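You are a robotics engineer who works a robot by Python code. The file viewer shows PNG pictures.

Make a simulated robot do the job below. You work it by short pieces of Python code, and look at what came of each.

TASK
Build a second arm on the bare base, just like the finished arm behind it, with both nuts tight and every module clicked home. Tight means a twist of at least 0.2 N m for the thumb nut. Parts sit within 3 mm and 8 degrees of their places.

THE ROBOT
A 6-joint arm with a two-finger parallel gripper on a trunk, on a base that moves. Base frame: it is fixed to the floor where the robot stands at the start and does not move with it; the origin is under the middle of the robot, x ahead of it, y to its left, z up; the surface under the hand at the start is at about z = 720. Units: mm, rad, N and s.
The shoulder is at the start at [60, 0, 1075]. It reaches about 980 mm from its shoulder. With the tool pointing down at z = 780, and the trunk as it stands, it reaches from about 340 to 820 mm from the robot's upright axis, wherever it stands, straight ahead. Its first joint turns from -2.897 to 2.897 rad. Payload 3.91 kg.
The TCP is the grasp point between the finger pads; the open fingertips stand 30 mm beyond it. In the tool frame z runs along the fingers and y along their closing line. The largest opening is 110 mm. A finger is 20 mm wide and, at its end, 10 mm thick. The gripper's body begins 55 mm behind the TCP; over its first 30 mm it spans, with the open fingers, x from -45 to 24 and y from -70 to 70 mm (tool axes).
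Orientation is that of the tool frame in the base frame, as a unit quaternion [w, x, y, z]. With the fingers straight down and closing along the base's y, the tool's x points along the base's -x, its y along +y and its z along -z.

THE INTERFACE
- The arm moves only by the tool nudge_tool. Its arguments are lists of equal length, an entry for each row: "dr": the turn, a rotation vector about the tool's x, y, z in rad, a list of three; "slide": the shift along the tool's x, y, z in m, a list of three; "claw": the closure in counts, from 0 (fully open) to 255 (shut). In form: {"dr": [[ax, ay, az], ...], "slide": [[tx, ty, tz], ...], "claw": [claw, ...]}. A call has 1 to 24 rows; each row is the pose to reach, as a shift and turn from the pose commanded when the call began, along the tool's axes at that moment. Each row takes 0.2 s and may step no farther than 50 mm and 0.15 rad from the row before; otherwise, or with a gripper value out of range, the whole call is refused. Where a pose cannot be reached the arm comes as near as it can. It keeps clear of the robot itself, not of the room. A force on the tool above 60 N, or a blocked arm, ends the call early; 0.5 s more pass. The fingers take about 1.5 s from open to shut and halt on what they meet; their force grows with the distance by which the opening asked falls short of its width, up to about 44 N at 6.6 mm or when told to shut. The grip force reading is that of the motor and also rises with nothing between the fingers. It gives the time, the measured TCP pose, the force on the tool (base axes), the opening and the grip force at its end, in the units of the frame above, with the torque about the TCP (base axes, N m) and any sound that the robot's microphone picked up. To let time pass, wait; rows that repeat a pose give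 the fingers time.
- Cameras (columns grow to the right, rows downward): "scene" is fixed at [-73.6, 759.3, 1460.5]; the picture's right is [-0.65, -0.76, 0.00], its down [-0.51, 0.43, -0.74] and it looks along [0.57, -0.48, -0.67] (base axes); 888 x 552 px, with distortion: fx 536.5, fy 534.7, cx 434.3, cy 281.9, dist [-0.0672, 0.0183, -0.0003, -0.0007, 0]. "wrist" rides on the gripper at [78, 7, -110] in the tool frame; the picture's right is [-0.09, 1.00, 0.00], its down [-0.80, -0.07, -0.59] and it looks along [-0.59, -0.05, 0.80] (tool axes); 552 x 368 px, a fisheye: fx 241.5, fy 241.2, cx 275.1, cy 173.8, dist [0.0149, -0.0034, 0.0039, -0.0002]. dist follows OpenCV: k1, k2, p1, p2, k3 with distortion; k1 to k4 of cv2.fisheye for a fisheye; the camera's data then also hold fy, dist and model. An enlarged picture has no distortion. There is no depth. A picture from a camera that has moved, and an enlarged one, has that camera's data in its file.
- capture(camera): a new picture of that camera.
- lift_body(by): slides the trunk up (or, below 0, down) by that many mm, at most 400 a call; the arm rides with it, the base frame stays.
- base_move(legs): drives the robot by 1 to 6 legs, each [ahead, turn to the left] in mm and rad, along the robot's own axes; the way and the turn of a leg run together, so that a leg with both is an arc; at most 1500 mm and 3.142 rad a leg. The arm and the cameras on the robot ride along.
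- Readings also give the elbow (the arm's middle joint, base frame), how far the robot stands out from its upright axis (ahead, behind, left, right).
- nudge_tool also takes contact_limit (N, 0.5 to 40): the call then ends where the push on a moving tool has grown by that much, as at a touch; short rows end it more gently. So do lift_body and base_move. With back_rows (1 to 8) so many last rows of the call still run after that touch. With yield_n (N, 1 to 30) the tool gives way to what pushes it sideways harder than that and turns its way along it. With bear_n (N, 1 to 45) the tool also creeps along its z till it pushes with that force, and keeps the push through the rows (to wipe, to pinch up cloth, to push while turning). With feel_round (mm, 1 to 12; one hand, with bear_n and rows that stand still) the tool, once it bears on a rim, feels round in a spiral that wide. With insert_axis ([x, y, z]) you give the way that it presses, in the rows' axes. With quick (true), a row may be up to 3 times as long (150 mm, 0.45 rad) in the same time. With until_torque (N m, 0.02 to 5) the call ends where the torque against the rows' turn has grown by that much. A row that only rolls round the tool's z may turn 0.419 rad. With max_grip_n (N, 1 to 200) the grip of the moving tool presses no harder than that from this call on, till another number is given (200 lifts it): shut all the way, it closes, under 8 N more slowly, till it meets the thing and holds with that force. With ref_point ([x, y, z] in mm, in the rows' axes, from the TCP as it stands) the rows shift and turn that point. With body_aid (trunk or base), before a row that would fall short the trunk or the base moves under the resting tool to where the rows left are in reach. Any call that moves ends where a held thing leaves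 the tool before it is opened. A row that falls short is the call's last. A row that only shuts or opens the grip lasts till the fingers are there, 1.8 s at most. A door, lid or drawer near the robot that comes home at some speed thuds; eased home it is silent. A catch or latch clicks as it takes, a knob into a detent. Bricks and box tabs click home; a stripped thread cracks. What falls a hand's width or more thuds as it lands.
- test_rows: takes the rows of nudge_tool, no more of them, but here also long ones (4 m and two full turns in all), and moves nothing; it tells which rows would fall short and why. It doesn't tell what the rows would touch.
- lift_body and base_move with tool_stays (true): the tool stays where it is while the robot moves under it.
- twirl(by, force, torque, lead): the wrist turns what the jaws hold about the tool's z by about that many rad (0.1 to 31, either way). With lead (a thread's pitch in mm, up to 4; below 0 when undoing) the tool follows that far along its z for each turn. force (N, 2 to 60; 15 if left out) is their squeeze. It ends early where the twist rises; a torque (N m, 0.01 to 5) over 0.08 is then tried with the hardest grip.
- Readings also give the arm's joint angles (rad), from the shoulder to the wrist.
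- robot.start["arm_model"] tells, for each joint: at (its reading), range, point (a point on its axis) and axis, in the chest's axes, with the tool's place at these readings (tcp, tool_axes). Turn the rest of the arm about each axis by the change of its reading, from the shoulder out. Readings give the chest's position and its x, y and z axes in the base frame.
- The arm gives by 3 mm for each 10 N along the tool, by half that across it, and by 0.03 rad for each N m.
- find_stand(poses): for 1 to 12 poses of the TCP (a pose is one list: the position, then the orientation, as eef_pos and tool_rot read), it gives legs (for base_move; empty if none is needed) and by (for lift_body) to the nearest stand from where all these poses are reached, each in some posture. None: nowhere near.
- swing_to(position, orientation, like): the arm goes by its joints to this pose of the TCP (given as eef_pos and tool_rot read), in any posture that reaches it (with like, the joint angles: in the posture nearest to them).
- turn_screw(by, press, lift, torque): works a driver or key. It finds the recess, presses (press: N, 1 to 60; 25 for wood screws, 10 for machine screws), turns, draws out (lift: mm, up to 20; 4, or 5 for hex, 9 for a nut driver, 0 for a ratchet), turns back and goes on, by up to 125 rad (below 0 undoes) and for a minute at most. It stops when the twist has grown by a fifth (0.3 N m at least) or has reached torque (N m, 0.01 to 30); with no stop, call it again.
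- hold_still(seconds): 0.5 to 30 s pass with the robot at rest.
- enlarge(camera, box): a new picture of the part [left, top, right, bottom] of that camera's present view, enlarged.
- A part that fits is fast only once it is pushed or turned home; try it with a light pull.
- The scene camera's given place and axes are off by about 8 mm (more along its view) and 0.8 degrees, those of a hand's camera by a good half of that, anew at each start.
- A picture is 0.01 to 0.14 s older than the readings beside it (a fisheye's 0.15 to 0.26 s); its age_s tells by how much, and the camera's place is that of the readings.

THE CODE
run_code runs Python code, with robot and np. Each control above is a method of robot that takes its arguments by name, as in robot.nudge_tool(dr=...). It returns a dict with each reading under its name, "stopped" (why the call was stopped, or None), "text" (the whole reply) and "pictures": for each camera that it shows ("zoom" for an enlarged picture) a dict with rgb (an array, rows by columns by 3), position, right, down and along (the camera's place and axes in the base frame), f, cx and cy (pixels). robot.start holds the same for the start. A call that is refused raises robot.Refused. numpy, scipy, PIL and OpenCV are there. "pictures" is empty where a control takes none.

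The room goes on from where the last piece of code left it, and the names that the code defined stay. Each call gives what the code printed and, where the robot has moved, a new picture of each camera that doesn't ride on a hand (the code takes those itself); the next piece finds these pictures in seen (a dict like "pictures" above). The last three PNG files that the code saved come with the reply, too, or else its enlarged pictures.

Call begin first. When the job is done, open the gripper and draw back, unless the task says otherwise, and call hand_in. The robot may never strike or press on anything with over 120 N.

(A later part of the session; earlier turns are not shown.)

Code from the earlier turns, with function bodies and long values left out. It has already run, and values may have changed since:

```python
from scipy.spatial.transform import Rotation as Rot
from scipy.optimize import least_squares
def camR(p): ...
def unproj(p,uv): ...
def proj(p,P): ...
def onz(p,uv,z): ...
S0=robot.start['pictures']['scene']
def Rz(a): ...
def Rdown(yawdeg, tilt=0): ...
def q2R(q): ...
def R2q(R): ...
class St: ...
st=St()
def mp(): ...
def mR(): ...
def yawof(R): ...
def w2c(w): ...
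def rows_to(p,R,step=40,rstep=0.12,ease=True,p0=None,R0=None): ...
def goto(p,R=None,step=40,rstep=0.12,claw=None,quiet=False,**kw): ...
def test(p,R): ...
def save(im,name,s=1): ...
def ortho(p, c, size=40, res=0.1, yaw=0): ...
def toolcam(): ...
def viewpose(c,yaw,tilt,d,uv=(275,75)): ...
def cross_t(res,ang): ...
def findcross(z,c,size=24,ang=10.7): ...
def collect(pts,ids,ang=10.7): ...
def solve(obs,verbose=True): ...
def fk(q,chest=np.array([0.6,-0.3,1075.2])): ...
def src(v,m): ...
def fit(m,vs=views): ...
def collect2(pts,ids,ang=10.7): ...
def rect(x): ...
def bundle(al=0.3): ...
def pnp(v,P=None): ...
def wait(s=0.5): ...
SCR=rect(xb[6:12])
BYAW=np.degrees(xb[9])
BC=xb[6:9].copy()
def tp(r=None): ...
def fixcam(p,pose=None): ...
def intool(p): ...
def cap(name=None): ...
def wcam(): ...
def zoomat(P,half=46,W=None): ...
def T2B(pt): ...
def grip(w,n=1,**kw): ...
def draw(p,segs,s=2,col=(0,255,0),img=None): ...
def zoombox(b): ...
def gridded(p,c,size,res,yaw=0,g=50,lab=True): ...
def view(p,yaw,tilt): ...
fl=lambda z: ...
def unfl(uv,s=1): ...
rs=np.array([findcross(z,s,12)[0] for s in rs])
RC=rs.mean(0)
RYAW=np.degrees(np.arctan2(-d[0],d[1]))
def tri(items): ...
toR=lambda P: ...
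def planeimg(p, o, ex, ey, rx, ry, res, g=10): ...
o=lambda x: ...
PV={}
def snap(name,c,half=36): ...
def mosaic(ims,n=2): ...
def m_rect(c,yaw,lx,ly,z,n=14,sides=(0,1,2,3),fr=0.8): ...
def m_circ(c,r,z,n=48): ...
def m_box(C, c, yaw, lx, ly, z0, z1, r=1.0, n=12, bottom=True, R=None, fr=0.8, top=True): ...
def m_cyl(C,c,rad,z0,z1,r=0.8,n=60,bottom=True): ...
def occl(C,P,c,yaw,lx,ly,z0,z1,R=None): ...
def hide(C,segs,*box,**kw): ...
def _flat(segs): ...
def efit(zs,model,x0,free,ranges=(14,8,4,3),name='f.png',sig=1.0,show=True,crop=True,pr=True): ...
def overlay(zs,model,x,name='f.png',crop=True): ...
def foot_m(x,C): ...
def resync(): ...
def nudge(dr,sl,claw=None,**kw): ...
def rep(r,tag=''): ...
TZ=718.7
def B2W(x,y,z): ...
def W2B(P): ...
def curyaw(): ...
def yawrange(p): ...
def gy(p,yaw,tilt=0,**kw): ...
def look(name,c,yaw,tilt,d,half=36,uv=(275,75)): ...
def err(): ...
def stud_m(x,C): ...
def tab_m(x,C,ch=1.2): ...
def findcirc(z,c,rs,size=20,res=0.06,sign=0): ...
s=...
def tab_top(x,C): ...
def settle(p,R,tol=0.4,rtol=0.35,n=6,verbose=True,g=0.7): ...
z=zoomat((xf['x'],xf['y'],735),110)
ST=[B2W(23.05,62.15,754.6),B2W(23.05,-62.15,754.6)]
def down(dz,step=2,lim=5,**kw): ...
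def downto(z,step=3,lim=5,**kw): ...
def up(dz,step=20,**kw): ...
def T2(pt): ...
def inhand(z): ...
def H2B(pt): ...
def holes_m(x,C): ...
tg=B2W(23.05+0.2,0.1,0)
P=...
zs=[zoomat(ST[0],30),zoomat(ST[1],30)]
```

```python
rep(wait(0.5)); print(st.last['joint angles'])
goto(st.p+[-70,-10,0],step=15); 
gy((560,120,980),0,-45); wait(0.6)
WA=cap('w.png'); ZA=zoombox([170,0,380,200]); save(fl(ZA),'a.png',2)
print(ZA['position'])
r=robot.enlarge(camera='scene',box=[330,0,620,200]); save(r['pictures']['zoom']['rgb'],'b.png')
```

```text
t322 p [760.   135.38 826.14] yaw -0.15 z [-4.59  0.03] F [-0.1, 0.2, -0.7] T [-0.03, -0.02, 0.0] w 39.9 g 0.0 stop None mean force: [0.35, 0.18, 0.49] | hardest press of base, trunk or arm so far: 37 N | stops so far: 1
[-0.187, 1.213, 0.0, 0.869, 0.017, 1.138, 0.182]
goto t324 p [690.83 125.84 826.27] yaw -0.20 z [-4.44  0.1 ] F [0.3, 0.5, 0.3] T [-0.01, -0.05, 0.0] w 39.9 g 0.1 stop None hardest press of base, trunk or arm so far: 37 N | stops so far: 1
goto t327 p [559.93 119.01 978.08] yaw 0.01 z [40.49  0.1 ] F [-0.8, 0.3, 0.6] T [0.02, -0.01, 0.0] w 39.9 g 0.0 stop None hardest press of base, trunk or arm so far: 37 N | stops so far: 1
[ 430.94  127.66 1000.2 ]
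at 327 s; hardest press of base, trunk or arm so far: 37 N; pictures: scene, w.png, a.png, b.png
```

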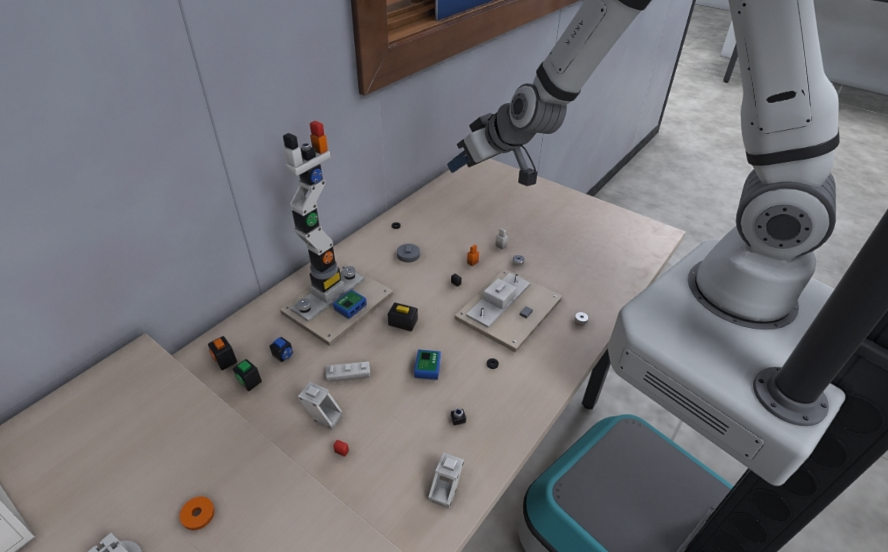

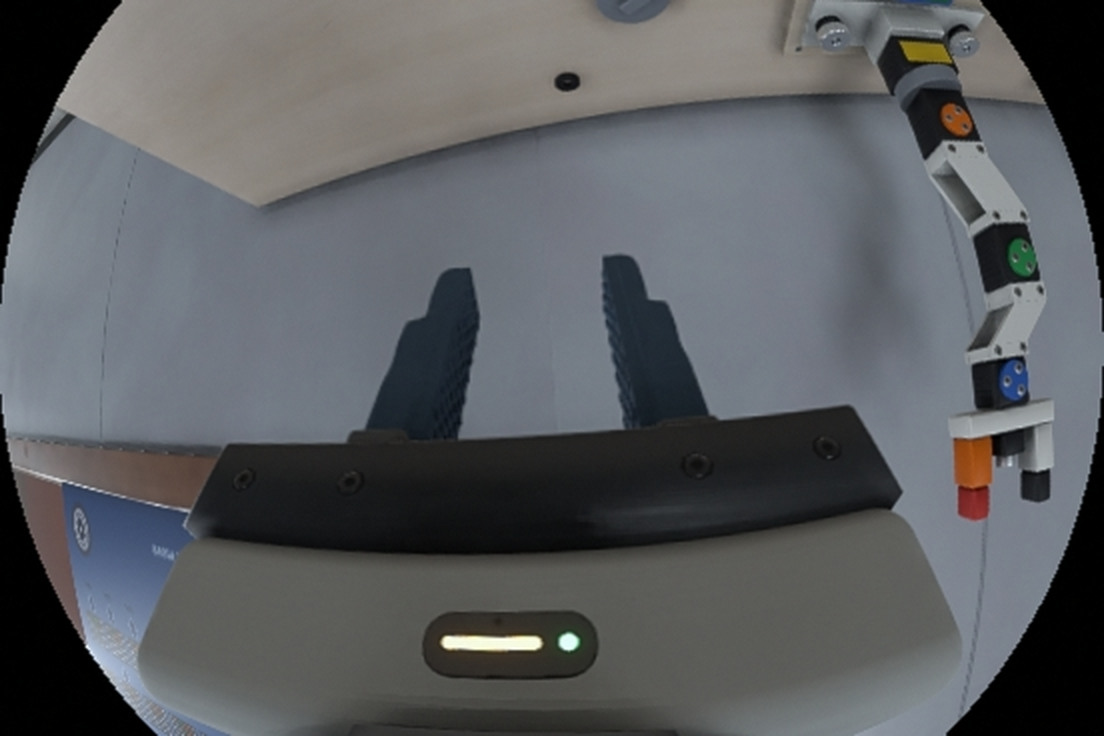

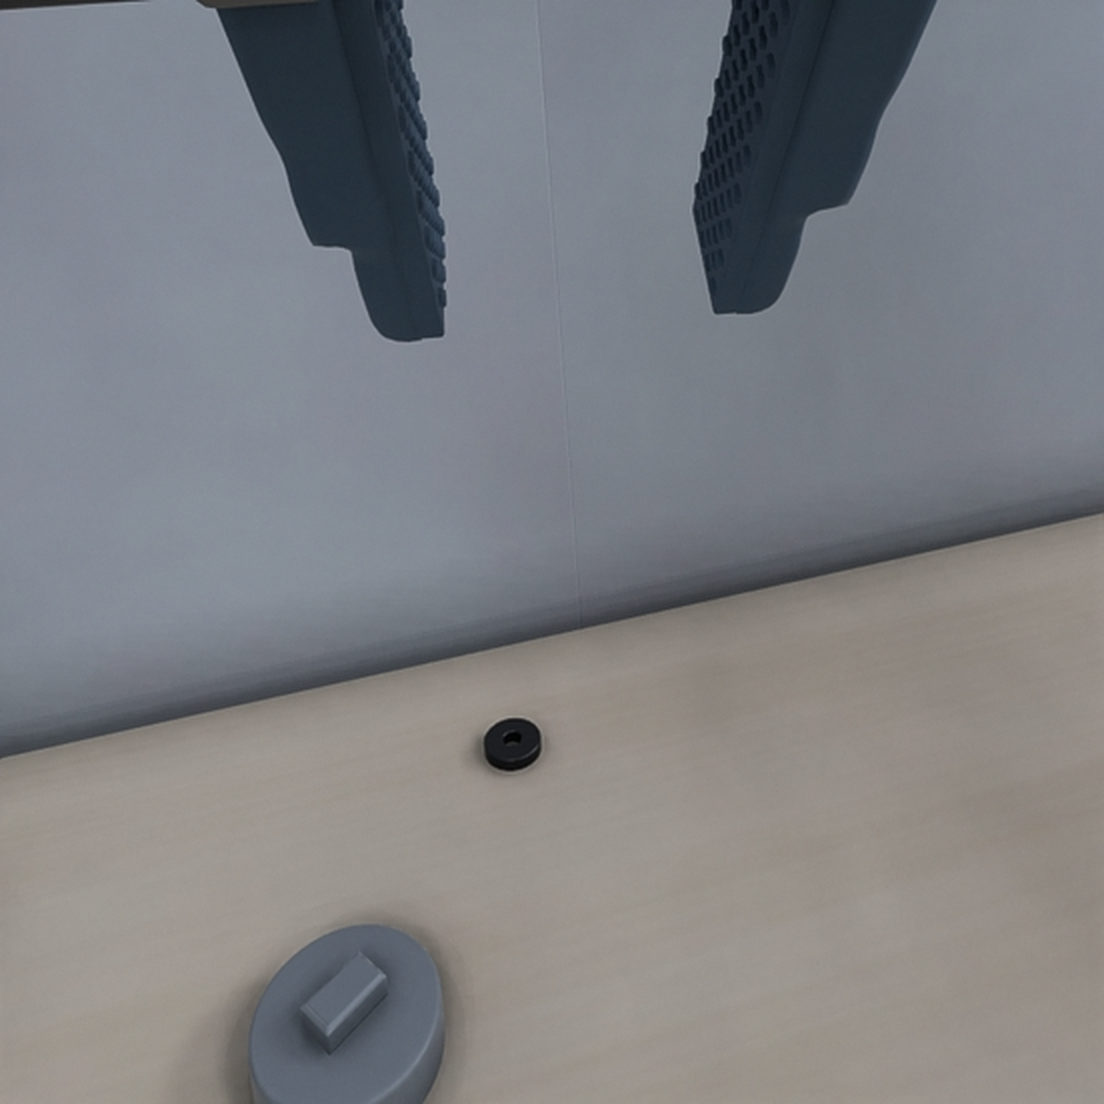

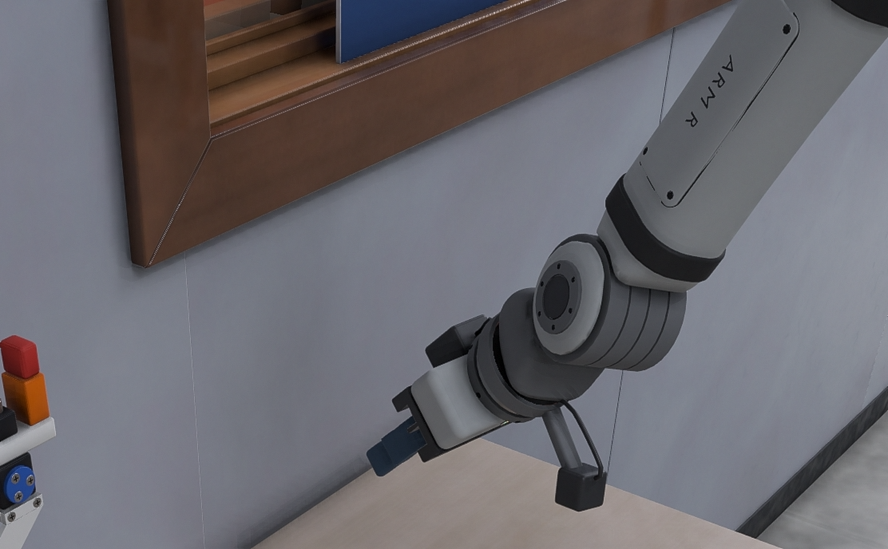

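```python
SP=np.zeros(3); SRv=np.zeros(3)
def fixscene(p,x=None):
    x=SX if x is None else x
    p=dict(p); R=camR(S0)@Rot.from_rotvec(x[:3]).as_matrix(); p['position']=S0['position']+x[3:6]; p['right'],p['down'],p['along']=R.T; return p
cor=[((764,144,723.5),(396,225.5)),((318,274,723.5),(492.5,363.5)),((480,27,733),(518.5,259.5)),((273,400,740),(458.5,412))]
def sfit(cor):
    s=least_squares(lambda x:np.r_[np.concatenate([(proj(fixscene(p,x),P)[0]-uv)/p['f']*3000 for P,uv,p in cor]),x[3:]/8,x[:3]/0.014],np.zeros(6),x_scale='jac'); print(s.fun); return s.x
SX=sfit([(P,uv,S0) for P,uv in cor])
def szoom(P,half=46):
    u,v=proj(fixscene(S0),P)[0]; hx=half*888/552
    b=[max(0,u-hx),max(0,v-half),min(888,u+hx),min(552,v+half)]
    return fixscene(robot.enlarge(camera='scene',box=[int(round(x)) for x in b])['pictures']['zoom'])
cor2=[]
for pts_,ang in((SCR,BYAW),(rs,RYAW)):
    z=szoom(pts_.mean(0),46)
    for s in pts_:
        P,mx=findcross(z,s,24,ang); print(P-s,mx)
        if mx>0.55: cor2.append((s,proj(z,P)[0],z))
SX=sfit(cor2); print(np.degrees(SX[:3]),SX[3:])
SC=fixscene(S0)
gy((520,100,1000),0,-75); wait(0.6); WB=cap('w.png')
zs=szoom(T2B((0,0,-80)),70); 
segs=[np.array([T2B((x,0,z)) for z in(30,-250)]) for x in(-100,-50,0,50,100)]+[np.array([T2B((x,0,z)) for x in(-100,100)]) for z in(0,-50,-100,-150,-200)]
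save(draw(zs,segs,1),'a.png')
```

```text
[-0.12  0.05 -0.65 -1.88  0.63  0.55  0.18  1.25 -0.43  0.99  1.03  0.81  1.31  0.22]
[-0.2  -2.76  0.  ] 0.7615325450897217
[-0.92 -1.32  0.  ] 0.770219087600708
[-0.92 -1.16  0.  ] 0.8070101141929626
[-0.12 -2.44  0.  ] 0.7751393914222717
[-1.48 -0.84  0.  ] 0.8783157467842102
[-2.36 -0.36  0.  ] 0.854077935218811
[-2.84 -0.28  0.  ] 0.8512706160545349
[-1.72 -0.76  0.  ] 0.8771413564682007
[ 0.12  0.13 -0.02 -0.13  0.11 -0.05  0.12 -0.01 -0.18 -0.02 -0.21  0.02  0.11 -0.06 -0.03  0.11 -0.42  0.28  1.41  0.5   0.93  0.54]
[0.4  0.75 0.43] [-3.38  2.24 11.28]
Traceback (most recent call last):
  File "code34", line 22, in <module>
    gy((520,100,1000),0,-75); wait(0.6); WB=cap('w.png')
    ~~^^^^^^^^^^^^^^^^^^^^^^
  File "code25", line 16, in gy
    t=test(p,Rdown(yaw,tilt)); assert 'every row' in t,t
                                      ^^^^^^^^^^^^^^^^
AssertionError: would fall short: row 1 (row 1: joint 6 at its end (1 is at the shoulder); short by 18.0 mm and 0.209 rad; the last pose is in reach with the trunk moved by 100.0 mm; with body_aid the robot looks for a place from which the rows are in reach)
at 327 s; hardest press of base, trunk or arm so far: 37 N; pictures: scene, 731_zoom.png, 732_zoom.png
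```

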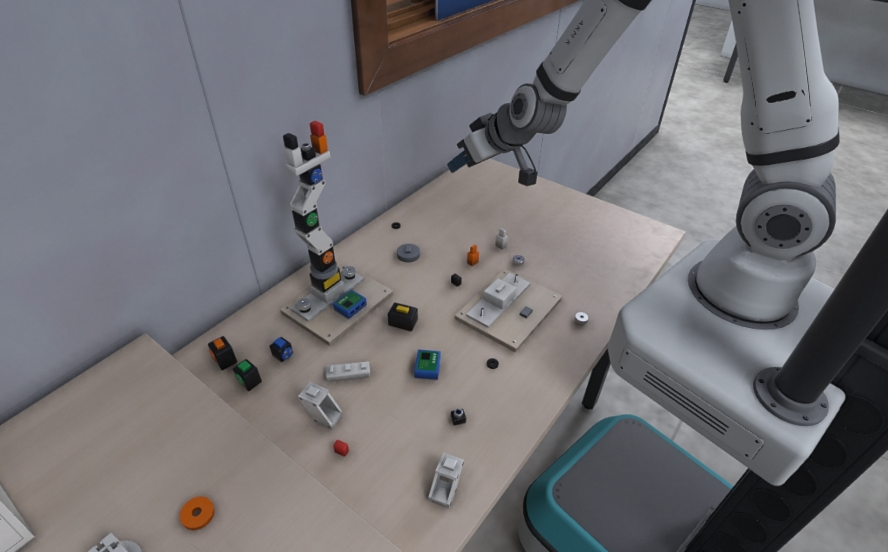

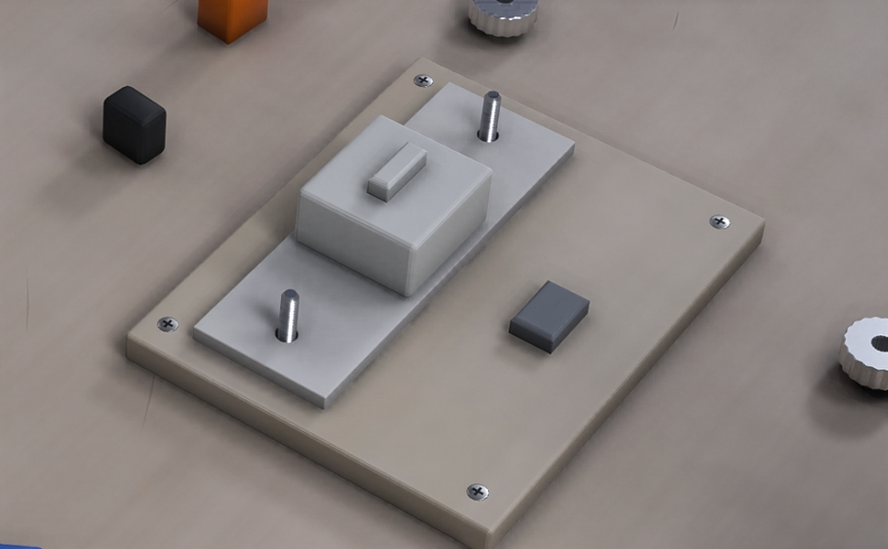

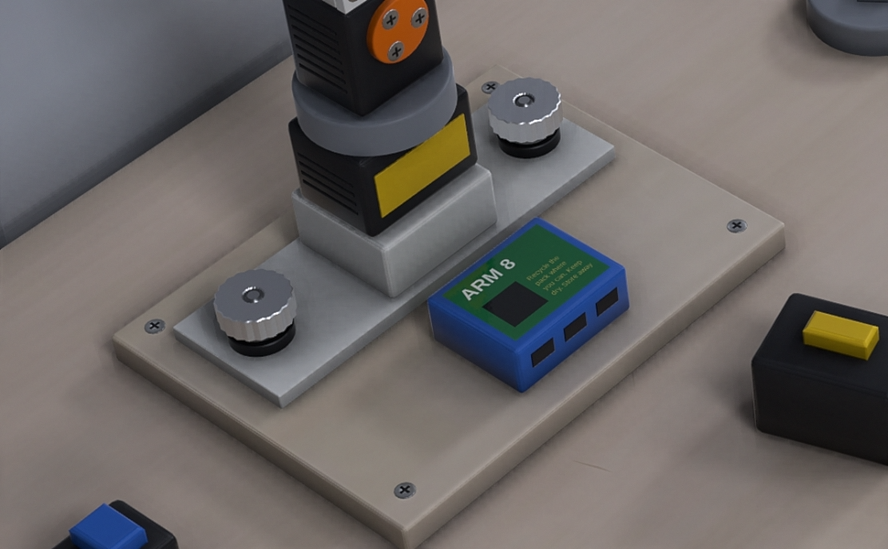

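```python
zf=fixscene(robot.enlarge(camera='scene',box=[330,0,620,200])['pictures']['zoom'])
d1=unproj(zf,[(186,252),(204,545)]); d2=unproj(ZA,unfl([(540,0),(581,625)],2))
print(np.degrees(np.arctan2(d1[:,1],d1[:,0])),np.degrees(np.arctan2(d2[:,1],d2[:,0])))
t=np.linalg.solve(np.c_[d1.mean(0)[:2],-d2.mean(0)[:2]],(ZA['position']-zf['position'])[:2]); seam=zf['position'][:2]+t[0]*d1.mean(0)[:2]; print('seam',seam,W2B(np.r_[seam,0]))
print('table far edge',[W2B(q) for q in onz(ZA,unfl([(0,758),(1103,513)],2),TZ)])
def onx(p,uv,xb):
    n=Rz(np.radians(BYAW))[:,0]; d=unproj(p,uv); t=(xb-(p['position']-[BC[0],BC[1],0])@n)/(d@n); return p['position']+d*t[:,None]
xw_=W2B(np.r_[seam,0])[0]
P=onx(zf,(133,263),xw_)[0]; print('frame corner at wall',W2B(P))
for dd in(10,20,30,40): print(dd,proj(zf,P-dd*Rz(np.radians(BYAW))[:,0]))
print('washer',W2B((764,144,0)),'bump tcp',W2B((760,135.4,826)))
gy((500,200,950),50,0); wait(0.6)
zs=szoom(T2B((0,0,-100)),75)
P_,R_=tp()
save(planeimg(zs,P_,-R_[:,0],np.array([0,0,1.]),(-130,130),(-50,270),0.4,20),'a.png')
gy((500,200,950),-40,0); wait(0.6)
zs=szoom(T2B((0,0,-100)),75); P_,R_=tp()
save(planeimg(zs,P_,-R_[:,1],np.array([0,0,1.]),(-130,130),(-50,270),0.4,20),'b.png')
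```

```text
[-35.18 -35.11] [-2.48 -2.35]
seam [848.61 110.01] [ 435.62 -123.09    0.  ]
table far edge [array([423.35, 121.59, 718.7 ]), array([ 422.94, -403.07,  718.7 ])]
frame corner at wall [ 435.62  -64.35 1030.17]
10 [[142.31 266.19]]
20 [[151.77 269.46]]
30 [[161.31 272.75]]
40 [[170.93 276.07]]
washer [358.97 -73.71   0.  ] bump tcp [353.41 -81.39 826.  ]
goto t330 p [499.64 198.45 949.87] yaw 50.09 z [-0.1   0.32] F [0.1, 1.0, -0.2] T [-0.01, -0.01, 0.03] w 39.9 g 0.0 stop None hardest press of base, trunk or arm so far: 37 N | stops so far: 1
goto t335 p [500.82 198.52 949.08] yaw -40.01 z [-0.16 -0.16] F [0.4, -0.7, -0.6] T [0.01, 0.0, -0.01] w 39.9 g 0.1 stop None hardest press of base, trunk or arm so far: 37 N | stops so far: 1
at 335 s; hardest press of base, trunk or arm so far: 37 N; pictures: scene, a.png, b.png
```

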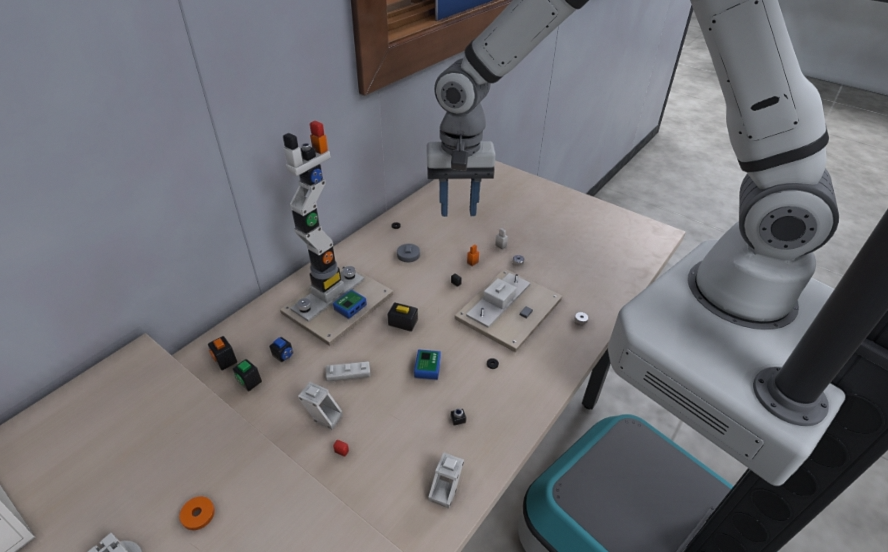

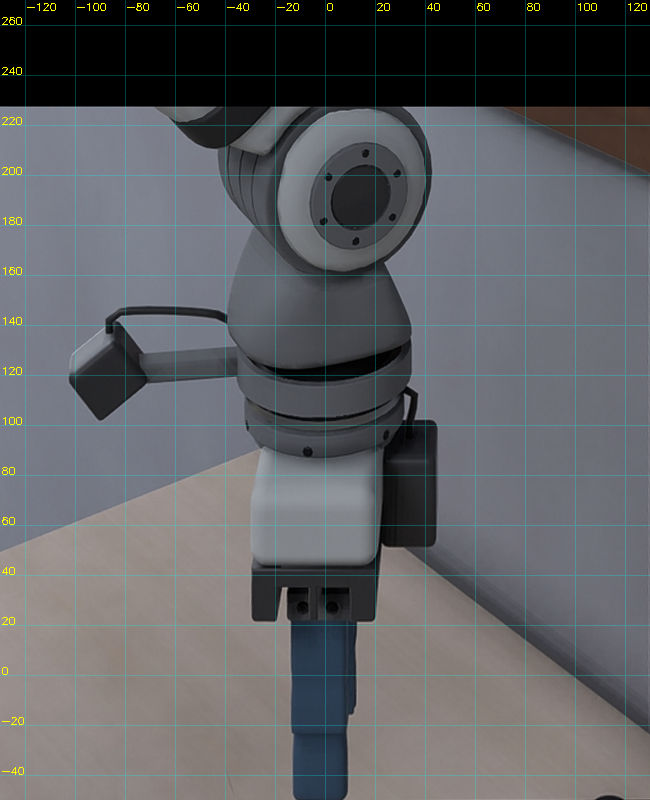

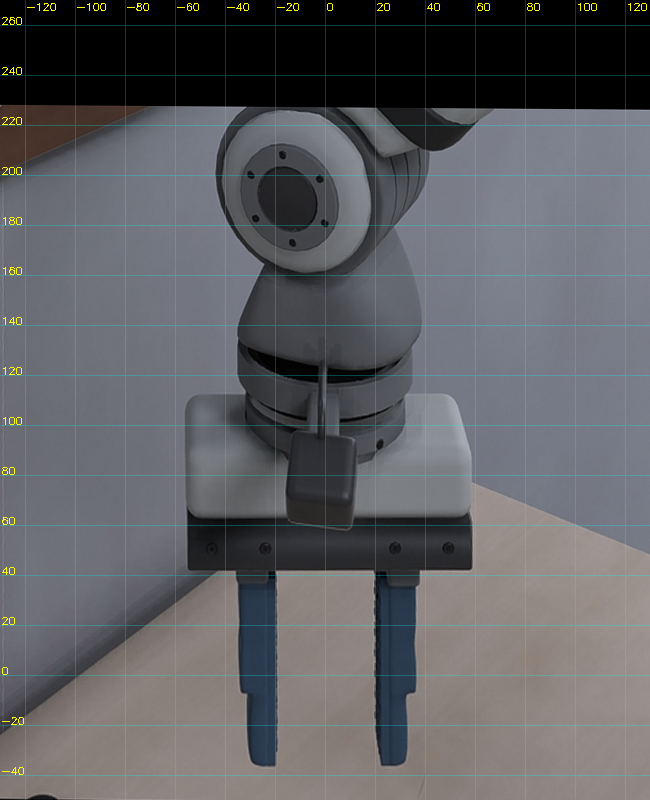

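```python
def _boxpts(x0,x1,y0,y1,z0,z1,s=12):
    g=np.stack(np.meshgrid(*[np.linspace(a,b,max(2,int((b-a)/s)+1)) for a,b in((x0,x1),(y0,y1),(z0,z1))]),-1).reshape(-1,3); return g
HAND=np.vstack([_boxpts(-26,26,-60,60,-125,-55),_boxpts(-46,-24,-25,25,-125,-65),_boxpts(30,105,-10,24,-150,-100),_boxpts(-38,38,-38,38,-170,-120)])
OBST={'ref':(np.r_[RC[:2]+Rz(np.radians(RYAW))[:2,0]*23,0],BYAW,54,100,TZ,1095),'refbase':(RC,BYAW,140,176,TZ,760)}
LOOSE=dict(nut1=(480,26,14,735),whitef=(547,9,14,765),orangef=(546,102,14,765),blacktip=(520,177,13,741),disc=(662,188,26,740),washer2=(318,274,12,725),nut2=(285,70,14,735),ctrl=(391,365,35,740),yellow=(508,328,33,760),cam=(273,400,15,745),palm=(472,481,42,742),linkA=(425,568,42,785),linkB=(193,497,38,770),red=(349,577,13,741),blue=(582,545,22,757),green=(565,620,26,766),orange=(640,632,28,770))
st.tower=768
def boxd(P,c,yaw,lx,ly,z0,z1):
    L=(P-[c[0],c[1],(z0+z1)/2])@Rz(np.radians(yaw)); return np.linalg.norm(np.maximum(abs(L)-[lx/2,ly/2,(z1-z0)/2],0),axis=1)
def armpts(p,R):
    A=np.array(st.last['chest axes']); S=np.array(st.last['chest position'])+60*A[0]; Wc=p-205*R[:,2]
    d=Wc-S; L=np.linalg.norm(d); u=d/L; a=(402**2-372**2+L*L)/(2*L); h=np.sqrt(max(402**2-a*a,0))
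    n=np.array([0,0,1.])-u*u[2]; n/=np.linalg.norm(n); E=S+a*u+h*n
    return np.vstack([np.linspace(Wc,E,14),np.linspace(E,S,10)]),np.r_[np.linspace(50,75,14),np.full(10,75)]
def clearance(p,R,w=None,skip=(),held=0):
    w=st.last['width'] if w is None else w
    F=np.vstack([_boxpts(-10,10,w/2,w/2+10,0,30,5),_boxpts(-10,10,-w/2-10,-w/2,0,30,5),_boxpts(-11,11,w/2,w/2+15,-55,2,6),_boxpts(-11,11,-w/2-15,-w/2,-55,2,6)])
    if held: F=np.vstack([F,_boxpts(-25,25,-w/2,w/2,0,held,8)])
    Hh=HAND@R.T+p; F=F@R.T+p; A,ar=armpts(p,R)
    P=np.vstack([Hh,A,F]); rad=np.r_[np.zeros(len(Hh)),ar,np.zeros(len(F))]
    bx=(P-[BC[0],BC[1],0])@Rz(np.radians(BYAW))[:,0]
    out={'wall':(435-bx-rad).min(),'frame':(np.hypot(np.maximum(412-bx,0),np.maximum(1025-P[:,2],0))-rad).min(),'table':(P[:,2]-rad-TZ).min()}
    for k,b in OBST.items(): out[k]=(boxd(P,*b)-rad).min()
    out['tower']=(boxd(P,B2W(23,0,0),BYAW,54,54 if st.tower<870 else 96,TZ,st.tower)-rad).min()
    for k,(x,y,r,z) in LOOSE.items(): out[k]=(np.hypot(np.maximum(np.hypot(P[:,0]-x,P[:,1]-y)-r,0),np.maximum(P[:,2]-z,0))-rad).min()
    for k in skip: out.pop(k,None)
    k=min(out,key=out.get); return out[k],k
def pathclear(p,R,**kw):
    rv=Rot.from_matrix(st.R.T@R).as_rotvec(); n=int(max(np.linalg.norm(p-st.p)/15,np.linalg.norm(rv)/0.12,1))+1
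    return min(clearance(st.p+(p-st.p)*s,st.R@Rot.from_rotvec(rv*s).as_matrix(),**kw) for s in np.linspace(0,1,n+1)[1:])
st.held=0
def gy(p,yaw,tilt=0,margin=12,skip=(),**kw):
    p=np.array(p,float); lo,hi=yawrange(p); assert lo<=yaw<=hi,(yaw,lo,hi)
    y0=curyaw()
    if abs(yaw-y0)>150:
        gy((st.p+p)/2,(yaw+y0)/2,0,margin,skip,**dict(kw,quiet=True))
    R=Rdown(yaw,tilt); t=test(p,R); assert 'every row' in t,t
    w=max(st.last['width'],110-kw['claw']/255*110) if 'claw' in kw else None
    c=pathclear(p,R,skip=skip,held=st.held,w=w); assert c[0]>margin,('clearance',c)
    r=goto(p,R,**kw); assert not r['stopped']
    return r
def rep(r,tag=''):
    p,R=tp(r)
    extra=[l for l in r['text'].split('\n') if not any(l.startswith(s) for s in('clock','eef_pos','tool_rot','force:','wrist_torque','width','grip_force','joint angles','elbow','trunk travel','robot x','stands out','chest','joints allow','hardest press of base, trunk or arm so far: 37','stops so far','stopped in'))]
    print(tag,'t%.0f'%r['clock'],'p',p,'yaw %.2f'%yawof(R),'z',np.round(np.degrees(R[:2,2]),2),'F',r['force'],'T',r['wrist_torque'],'w',r['width'],'g',r['grip_force'],'stop',(r['stopped'] or '')[:90],' | '.join(extra))
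print(clearance(np.array([760,135.4,826]),Rdown(0,4.6)),clearance(np.array([764,144,790]),Rdown(BYAW,-3)),clearance(np.array([764,144,750]),Rdown(BYAW,-3),skip=['table']))
print(armpts(*tp())[0][13],st.last['elbow'])
gy((690,110,830),BYAW,-3,claw=w2c(40))
gy((720,135,795),BYAW,-3,step=20); wait(0.6); snap('washer1',(764,144,723),25)
gy((764,144,780),BYAW,-3,step=8); wait(0.6); z=snap('washer1',(764,144,723),25)
def washer_m(x,C):
    c=(x['x'],x['y']); return m_cyl(C,c,x['r'],x['z0'],x['z0']+x['h'],0.5)+m_circ(c,x['ri'],x['z0']+x['h'],24)
s,r_,P=findcirc(z,(764,144,723),[10.5,11,11.5],40,0.1,sign=1); print(s,r_,P)
xw=efit(PV['washer1'],washer_m,dict(x=P[0],y=P[1],r=r_,ri=3.6,z0=TZ,h=5),'x y r ri h',ranges=(12,8,5,3))
```

```text
(np.float64(-7.55469141905013), 'frame') (np.float64(20.588168989692136), 'frame') (np.float64(33.49927240992514), 'wall')
[ 258.6    88.97 1413.73] [255.6, 90.4, 1414.4]
goto t338 p [689.16 108.64 829.08] yaw 10.92 z [2.94 0.58] F [0.7, -0.6, 0.2] T [0.0, -0.01, -0.02] w 39.9 g 0.1 stop  
goto t339 p [719.26 133.76 792.99] yaw 10.92 z [3.01 0.54] F [-0.4, 0.2, -1.0] T [0.03, 0.01, 0.0] w 39.9 g 0.0 stop  
goto t342 p [763.35 142.7  778.5 ] yaw 11.02 z [3.01 0.52] F [0.5, -0.2, -0.3] T [-0.01, 0.0, 0.01] w 39.9 g 0.2 stop  
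1.3611588 11 [765.75 144.75 723.  ]
{'x': 765.69, 'y': 144.76, 'r': 10.99, 'ri': 3.57, 'z0': 718.7, 'h': 4.84} med px 0.56 n 220
at 343 s; hardest press of base, trunk or arm so far: 37 N; pictures: scene, f.png
```

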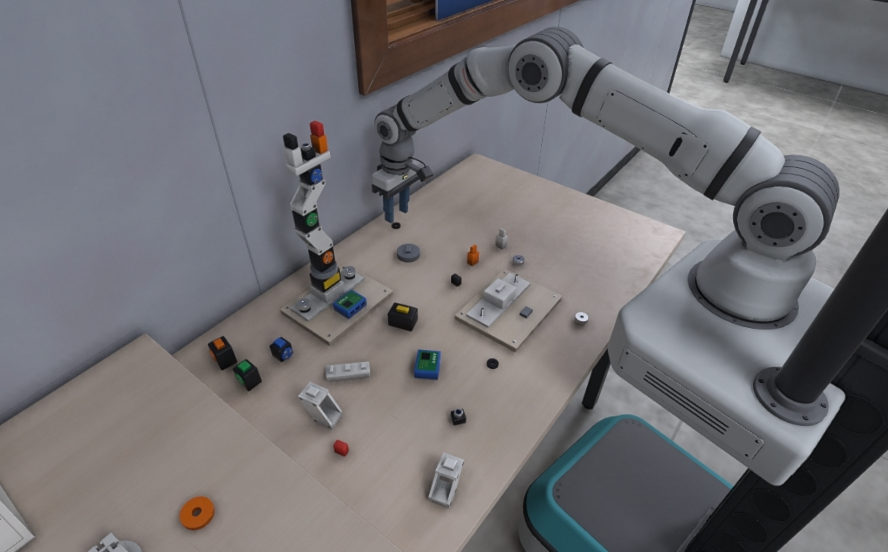

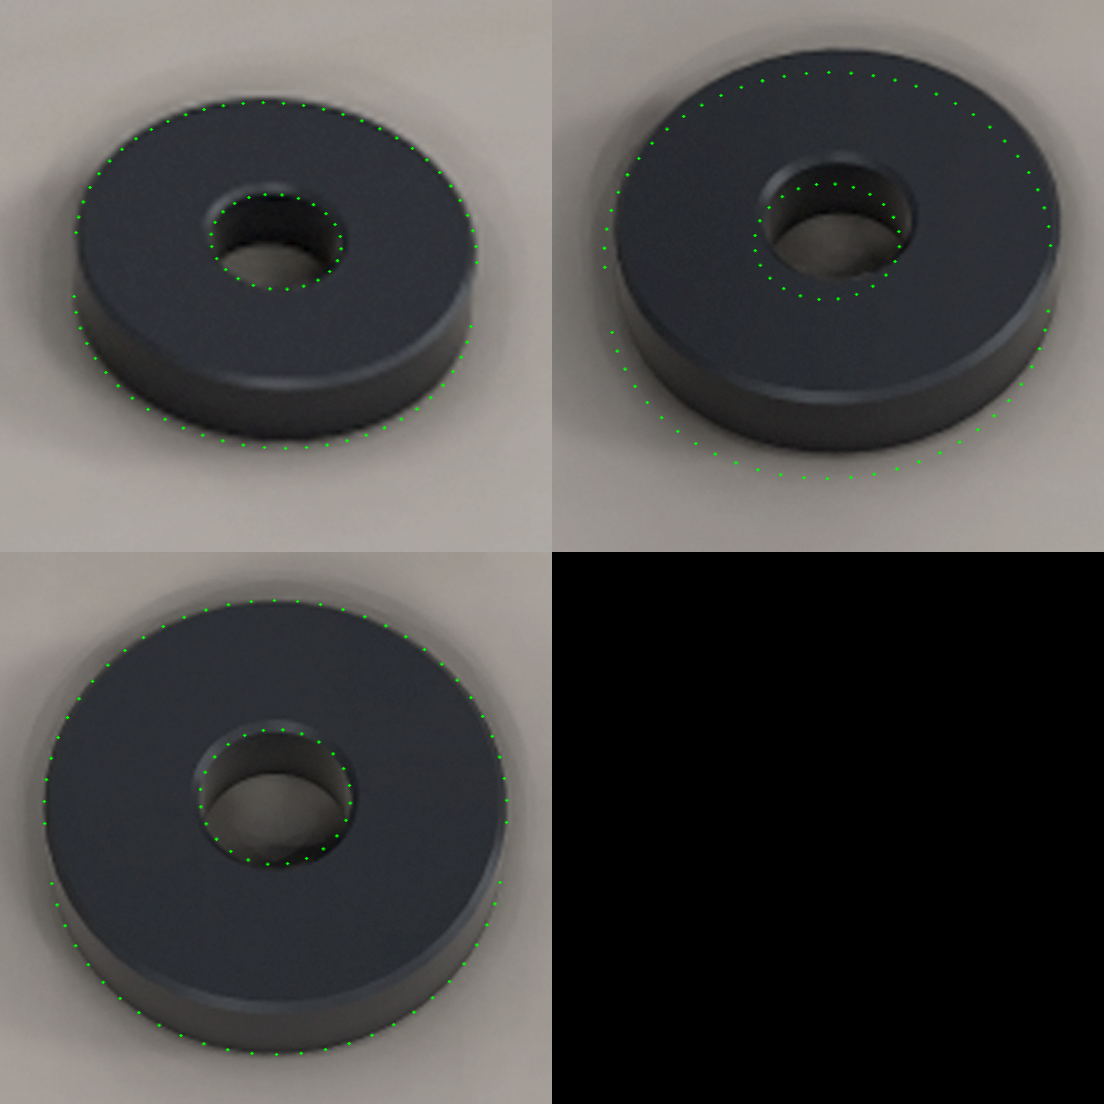

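```python
R=Rdown(BYAW,-3); c=np.array([xw['x'],xw['y'],0])-27.5*R[:,2]*[1,1,0]
e=tp()[0]-st.p
goto([c[0]-e[0],c[1]-e[1],760],R,step=5,claw=w2c(34)); wait(0.5)
r=downto(746,step=1,lim=3); rep(wait(0.5)); print(c)
rep(grip(0,max_grip_n=20),'grip'); rep(wait(0.5)); GP=tp()
up(4,step=2); up(25,step=10); rep(wait(0.6))
def levelcam(z):
    # frame at the TCP, level, turned with the hand's yaw
    P,R=tp(); return fixcam(z,(np.zeros(3),Rz(np.radians(yawof(R))).T@R))
zb=TZ-GP[0][2]
z=levelcam(zoomat(H2B((0,0,-27)),25))
def wheld_m(x,C):
    c=(x['x'],x['y']); s=washer_m(x,C)
    return [(P,T,ok&((abs(P[:,1])<7.5))) for P,T,ok in s]
xh=efit([z],wheld_m,dict(x=1.5,y=0,r=11,ri=3.57,z0=zb,h=5),'x y',ranges=(25,15,8,5,3),crop=False)
```

```text
goto t344 p [765.19 143.77 758.03] yaw 10.85 z [2.95 0.51] F [0.6, 0.6, -0.2] T [0.02, -0.01, 0.01] w 34.1 g 0.1 stop  
goto t348 p [766.09 144.   749.47] yaw 10.96 z [3.01 0.53] F [-0.7, -0.2, 2.1] T [-0.02, 0.02, -0.02] w 34.1 g 0.0 stop stopped in row 13: the force on the tool changed by as much as was asked; the commanded po 
 t348 p [765.66 143.91 749.07] yaw 10.96 z [2.95 0.52] F [-0.1, -0.4, -0.1] T [0.01, 0.03, 0.0] w 34.1 g 0.1 stop  mean force: [-0.69, 0.19, 0.93]
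[764.27 144.49   0.  ]
grip t350 p [764.91 144.08 750.02] yaw 10.89 z [2.94 0.6 ] F [-0.8, 0.6, 0.3] T [0.0, -0.02, -0.03] w 21.3 g 16.8 stop  mean force: [-0.2, -0.27, 0.82]
 t350 p [764.66 144.03 749.21] yaw 10.89 z [2.82 0.58] F [-0.5, 0.1, 1.2] T [-0.03, -0.01, -0.02] w 21.1 g 21.6 stop  mean force: [-0.34, -0.28, 1.01]
goto t351 p [764.92 144.07 752.05] yaw 10.89 z [2.82 0.58] F [-0.2, -0.6, 0.5] T [0.0, -0.01, -0.04] w 21.1 g 21.1 stop  
goto t353 p [765.88 144.27 778.5 ] yaw 10.89 z [2.94 0.6 ] F [-0.7, 0.1, -0.2] T [0.02, -0.01, 0.02] w 21.1 g 21.4 stop  
 t353 p [765.95 144.27 778.42] yaw 10.89 z [2.93 0.6 ] F [-1.2, -0.1, 0.0] T [-0.01, 0.03, 0.03] w 21.1 g 21.5 stop  mean force: [-0.29, 0.2, -0.03]
{'x': 1.67, 'y': 0.12, 'r': 11, 'ri': 3.57, 'z0': np.float64(-30.51), 'h': 5} med px 0.74 n 54
at 353 s; hardest press of base, trunk or arm so far: 37 N; pictures: scene, f.png
```

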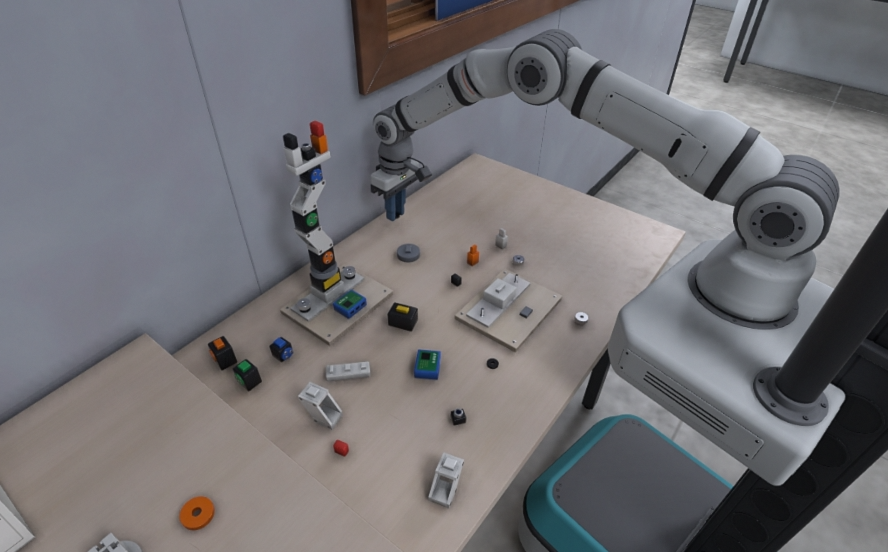

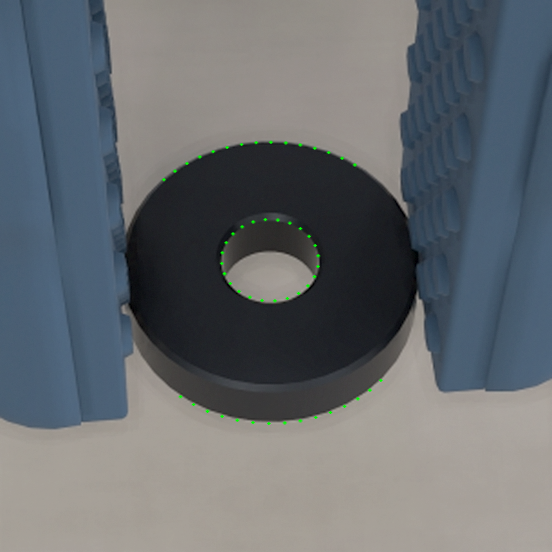

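```python
gy((700,110,800),BYAW,-3,step=20,quiet=True)
gy((600,90,850),BYAW,-3,quiet=True)
def target(c,off,yaw,z):
    return np.r_[np.array(c[:2])-Rz(np.radians(yaw))[:2,:2]@np.array(off[:2]),z]
tg=target(ST[1],(xh['x'],xh['y']),BYAW,790)
gy(tg+[0,0,50],BYAW,-3,quiet=True); goto(tg,step=15,quiet=True); wait(0.5)
settle(tg,Rdown(BYAW,-3),tol=0.6,rtol=0.5)
r=downto(779,step=1,lim=3); rep(wait(0.5)); print(tp()[0]-tg)
z=zoomat(ST[1],30); save(fl(z),'a.png')
```

```text
settled 1 [-0.42 -0.05 -1.8 ] [0.   0.01 0.03]
goto t364 p [430.13  91.31 780.07] yaw 10.88 z [2.83 0.55] F [-0.3, -0.7, -0.6] T [-0.03, -0.02, 0.01] w 21.1 g 21.6 stop  
 t365 p [430.06  91.34 780.12] yaw 10.88 z [2.84 0.56] F [0.2, 0.6, 0.1] T [0.02, 0.04, 0.02] w 21.1 g 21.7 stop  mean force: [0.19, -0.21, -0.34]
[-0.29 -0.02 -9.88]
at 365 s; hardest press of base, trunk or arm so far: 37 N; pictures: scene, a.png
```

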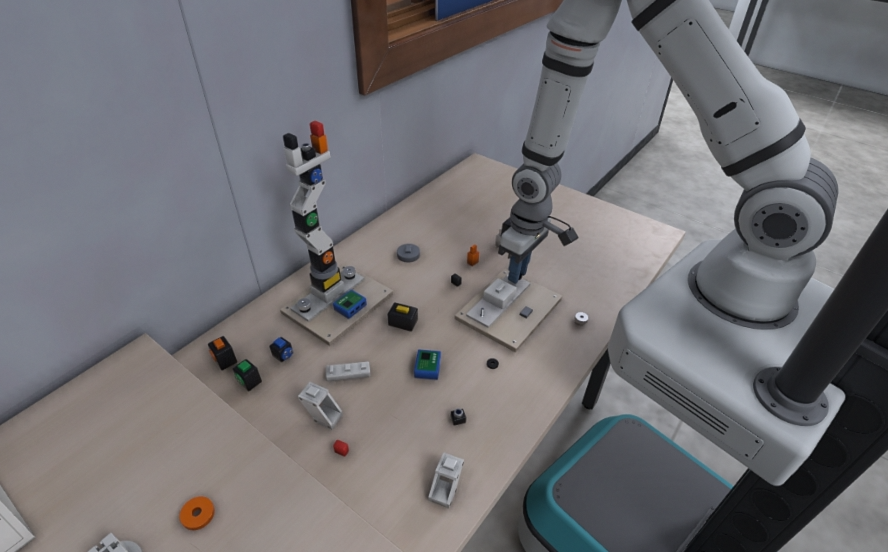

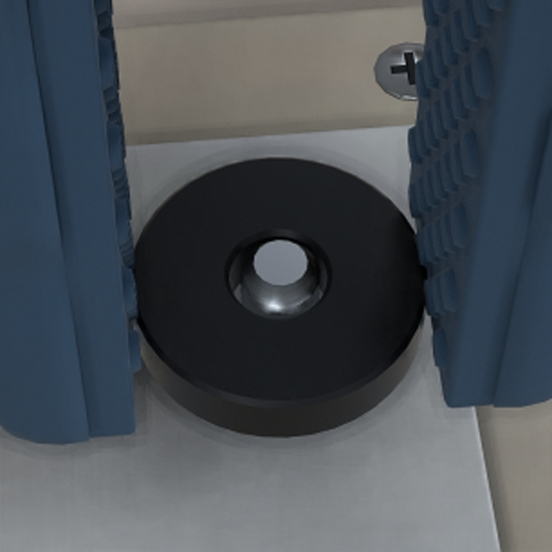

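```python
r=downto(764,step=1,lim=3); rep(wait(0.5))
grip(30); up(70,quiet=True)
gy((330,265,830),BYAW+20,0,claw=w2c(34),quiet=True)
gy((318,274,780),BYAW+20,0,step=15,quiet=True); wait(0.6)
z=snap('washer2',(318,274,723),25)
s,r_,P=findcirc(z,(318,274,723),[10.5,11,11.5],40,0.1,sign=1); print(s,r_,P)
xw=efit([z],washer_m,dict(x=P[0],y=P[1],r=11,ri=3.6,z0=TZ,h=5),'x y r ri',ranges=(12,8,5,3))
```

```text
goto t369 p [430.58  92.25 767.88] yaw 10.94 z [2.95 0.59] F [0.4, -0.4, 0.0] T [0.02, -0.01, 0.02] w 21.1 g 21.8 stop stopped in row 17: the force on the tool changed by as much as was asked; the commanded po 
 t369 p [430.58  92.25 767.88] yaw 10.94 z [2.95 0.59] F [0.3, 0.6, 1.6] T [0.02, 0.0, 0.03] w 21.1 g 20.8 stop  mean force: [0.12, -0.05, 0.71]
1.4963907 11 [320.25 274.95 723.  ]
{'x': 320.04, 'y': 274.89, 'r': 11.02, 'ri': 3.63, 'z0': 718.7, 'h': 5} med px 0.26 n 84
at 376 s; hardest press of base, trunk or arm so far: 37 N; pictures: scene, f.png
```

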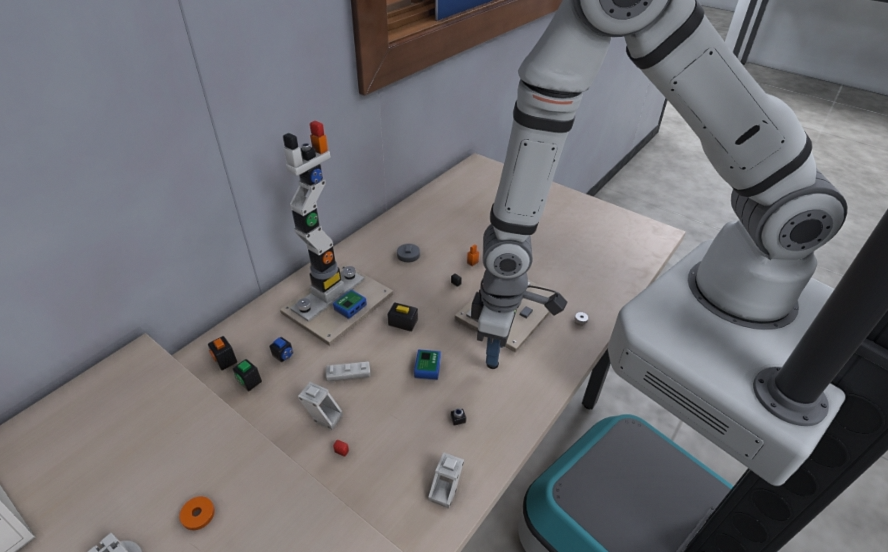

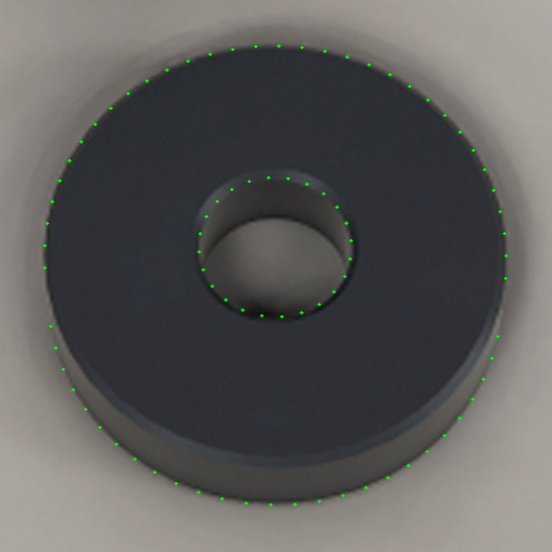

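```python
LOOSE.pop('washer2')
e=tp()[0]-st.p
goto([xw['x']-e[0]*.5,xw['y']-e[1]*.5,758],step=5); wait(0.5)
r=downto(746,step=1,lim=3); rep(wait(0.5))
rep(grip(0,max_grip_n=20),'grip'); rep(wait(0.5)); GP=tp()
up(4,step=2,quiet=True); up(60,step=15,quiet=True); rep(wait(0.6))
zb=TZ-GP[0][2]
z=levelcam(zoomat(H2B((0,0,-27)),25))
xh=efit([z],wheld_m,dict(x=0,y=0,r=11,ri=3.57,z0=zb,h=5),'x y',ranges=(25,15,8,5,3),crop=False)
tg=target(ST[0],(xh['x'],xh['y']),BYAW,790)
gy(tg+[0,0,30],BYAW,0,quiet=True); goto(tg,step=15,quiet=True); wait(0.5)
settle(tg,Rdown(BYAW,0),tol=0.6,rtol=0.5)
r=downto(778,step=1,lim=3); rep(wait(0.5)); print(tp()[0]-tg)
z=zoomat(ST[0],30); save(fl(z),'a.png')
```

```text
goto t377 p [320.32 274.83 757.61] yaw 30.55 z [-0.22  0.17] F [0.0, 0.1, -0.1] T [0.0, 0.01, -0.02] w 34.0 g 0.0 stop  
goto t381 p [320.21 274.55 749.64] yaw 30.61 z [-0.12  0.24] F [-0.1, 0.3, 1.2] T [0.0, -0.01, 0.02] w 34.0 g 0.1 stop stopped in row 12: the force on the tool changed by as much as was asked; the commanded po 
 t381 p [320.16 274.48 749.61] yaw 30.67 z [-0.13  0.25] F [0.5, -1.1, 1.6] T [-0.03, -0.02, 0.01] w 34.0 g 0.0 stop  mean force: [-0.32, 0.44, 1.13]
grip t383 p [320.2  274.46 749.64] yaw 30.61 z [-0.12  0.24] F [0.4, 0.2, 1.2] T [-0.06, -0.04, 0.0] w 21.0 g 21.6 stop  mean force: [-0.07, 0.18, 1.08]
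 t383 p [319.67 274.97 749.64] yaw 30.78 z [-0.11  0.23] F [-0.2, -0.4, 1.4] T [0.04, -0.01, -0.01] w 20.9 g 21.8 stop  mean force: [0.18, -0.44, 0.69]
 t387 p [319.44 274.69 812.61] yaw 30.62 z [-0.16  0.18] F [-0.8, -0.2, 0.5] T [0.04, -0.01, -0.02] w 20.9 g 21.2 stop  mean force: [-0.01, 0.07, 0.27]
{'x': 1.01, 'y': 0.14, 'r': 11, 'ri': 3.57, 'z0': np.float64(-30.94), 'h': 5} med px 0.50 n 54
settled 2 [0.34 0.34 1.58] [ 0.04 -0.36  0.34]
goto t394 p [406.8  212.09 784.78] yaw 10.62 z [-0.4  -0.08] F [-0.2, -0.3, 0.3] T [0.02, 0.0, 0.03] w 20.9 g 21.4 stop stopped in row 7: the force on the tool changed by as much as was asked; the commanded pos 
 t394 p [406.8  211.99 784.78] yaw 10.62 z [-0.4  -0.08] F [0.3, 1.0, 0.6] T [0.0, -0.03, 0.01] w 20.9 g 21.4 stop  mean force: [0.09, -0.1, 0.15]
[-0.69 -1.54 -5.22]
at 394 s; hardest press of base, trunk or arm so far: 37 N; pictures: scene, f.png, a.png
```

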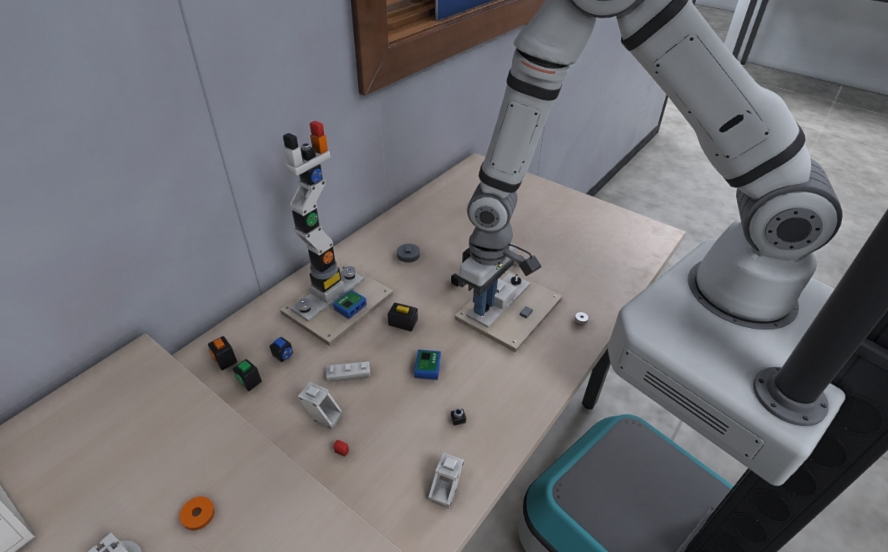

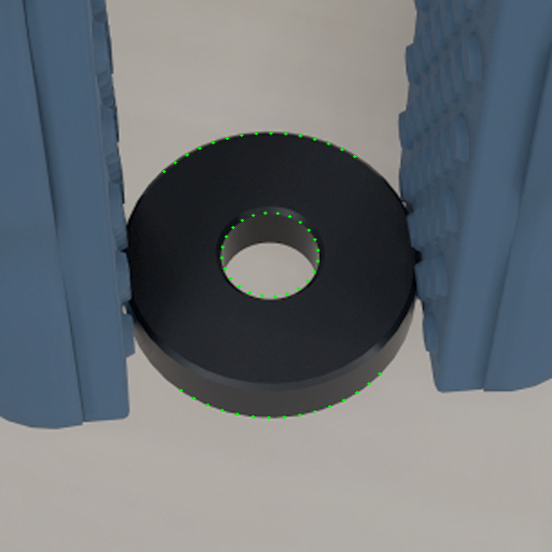

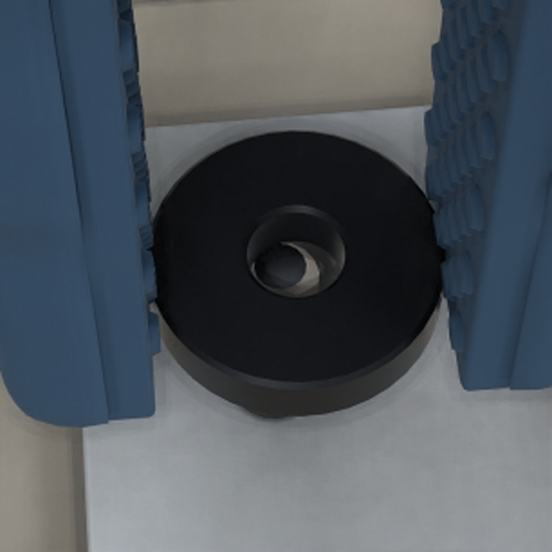

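```python
goto(st.p+[0.6,1.4,1.0]); wait(0.5); print(tp()[0]-tg)
r=downto(778,step=1,lim=3); rep(wait(0.5)); print(tp()[0]-tg)
z=zoomat(ST[0],30); save(fl(z),'a.png')
```

```text
goto t395 p [407.84 214.49 786.03] yaw 10.67 z [-0.24 -0.  ] F [0.0, -0.8, -0.2] T [0.01, 0.03, -0.03] w 20.9 g 21.5 stop  
[ 0.23  1.   -3.95]
goto t397 p [407.94 213.73 781.47] yaw 10.56 z [-0.35 -0.05] F [0.2, -0.2, 0.4] T [-0.01, 0.0, -0.02] w 20.9 g 21.5 stop stopped in row 8: the force on the tool changed by as much as was asked; the commanded pos 
 t398 p [407.84 213.66 781.49] yaw 10.56 z [-0.35 -0.04] F [0.0, -0.9, 0.0] T [-0.02, 0.0, 0.0] w 20.9 g 21.3 stop  mean force: [-0.02, -0.22, -0.23]
[ 0.36  0.13 -8.51]
at 398 s; hardest press of base, trunk or arm so far: 37 N; pictures: scene, a.png
```

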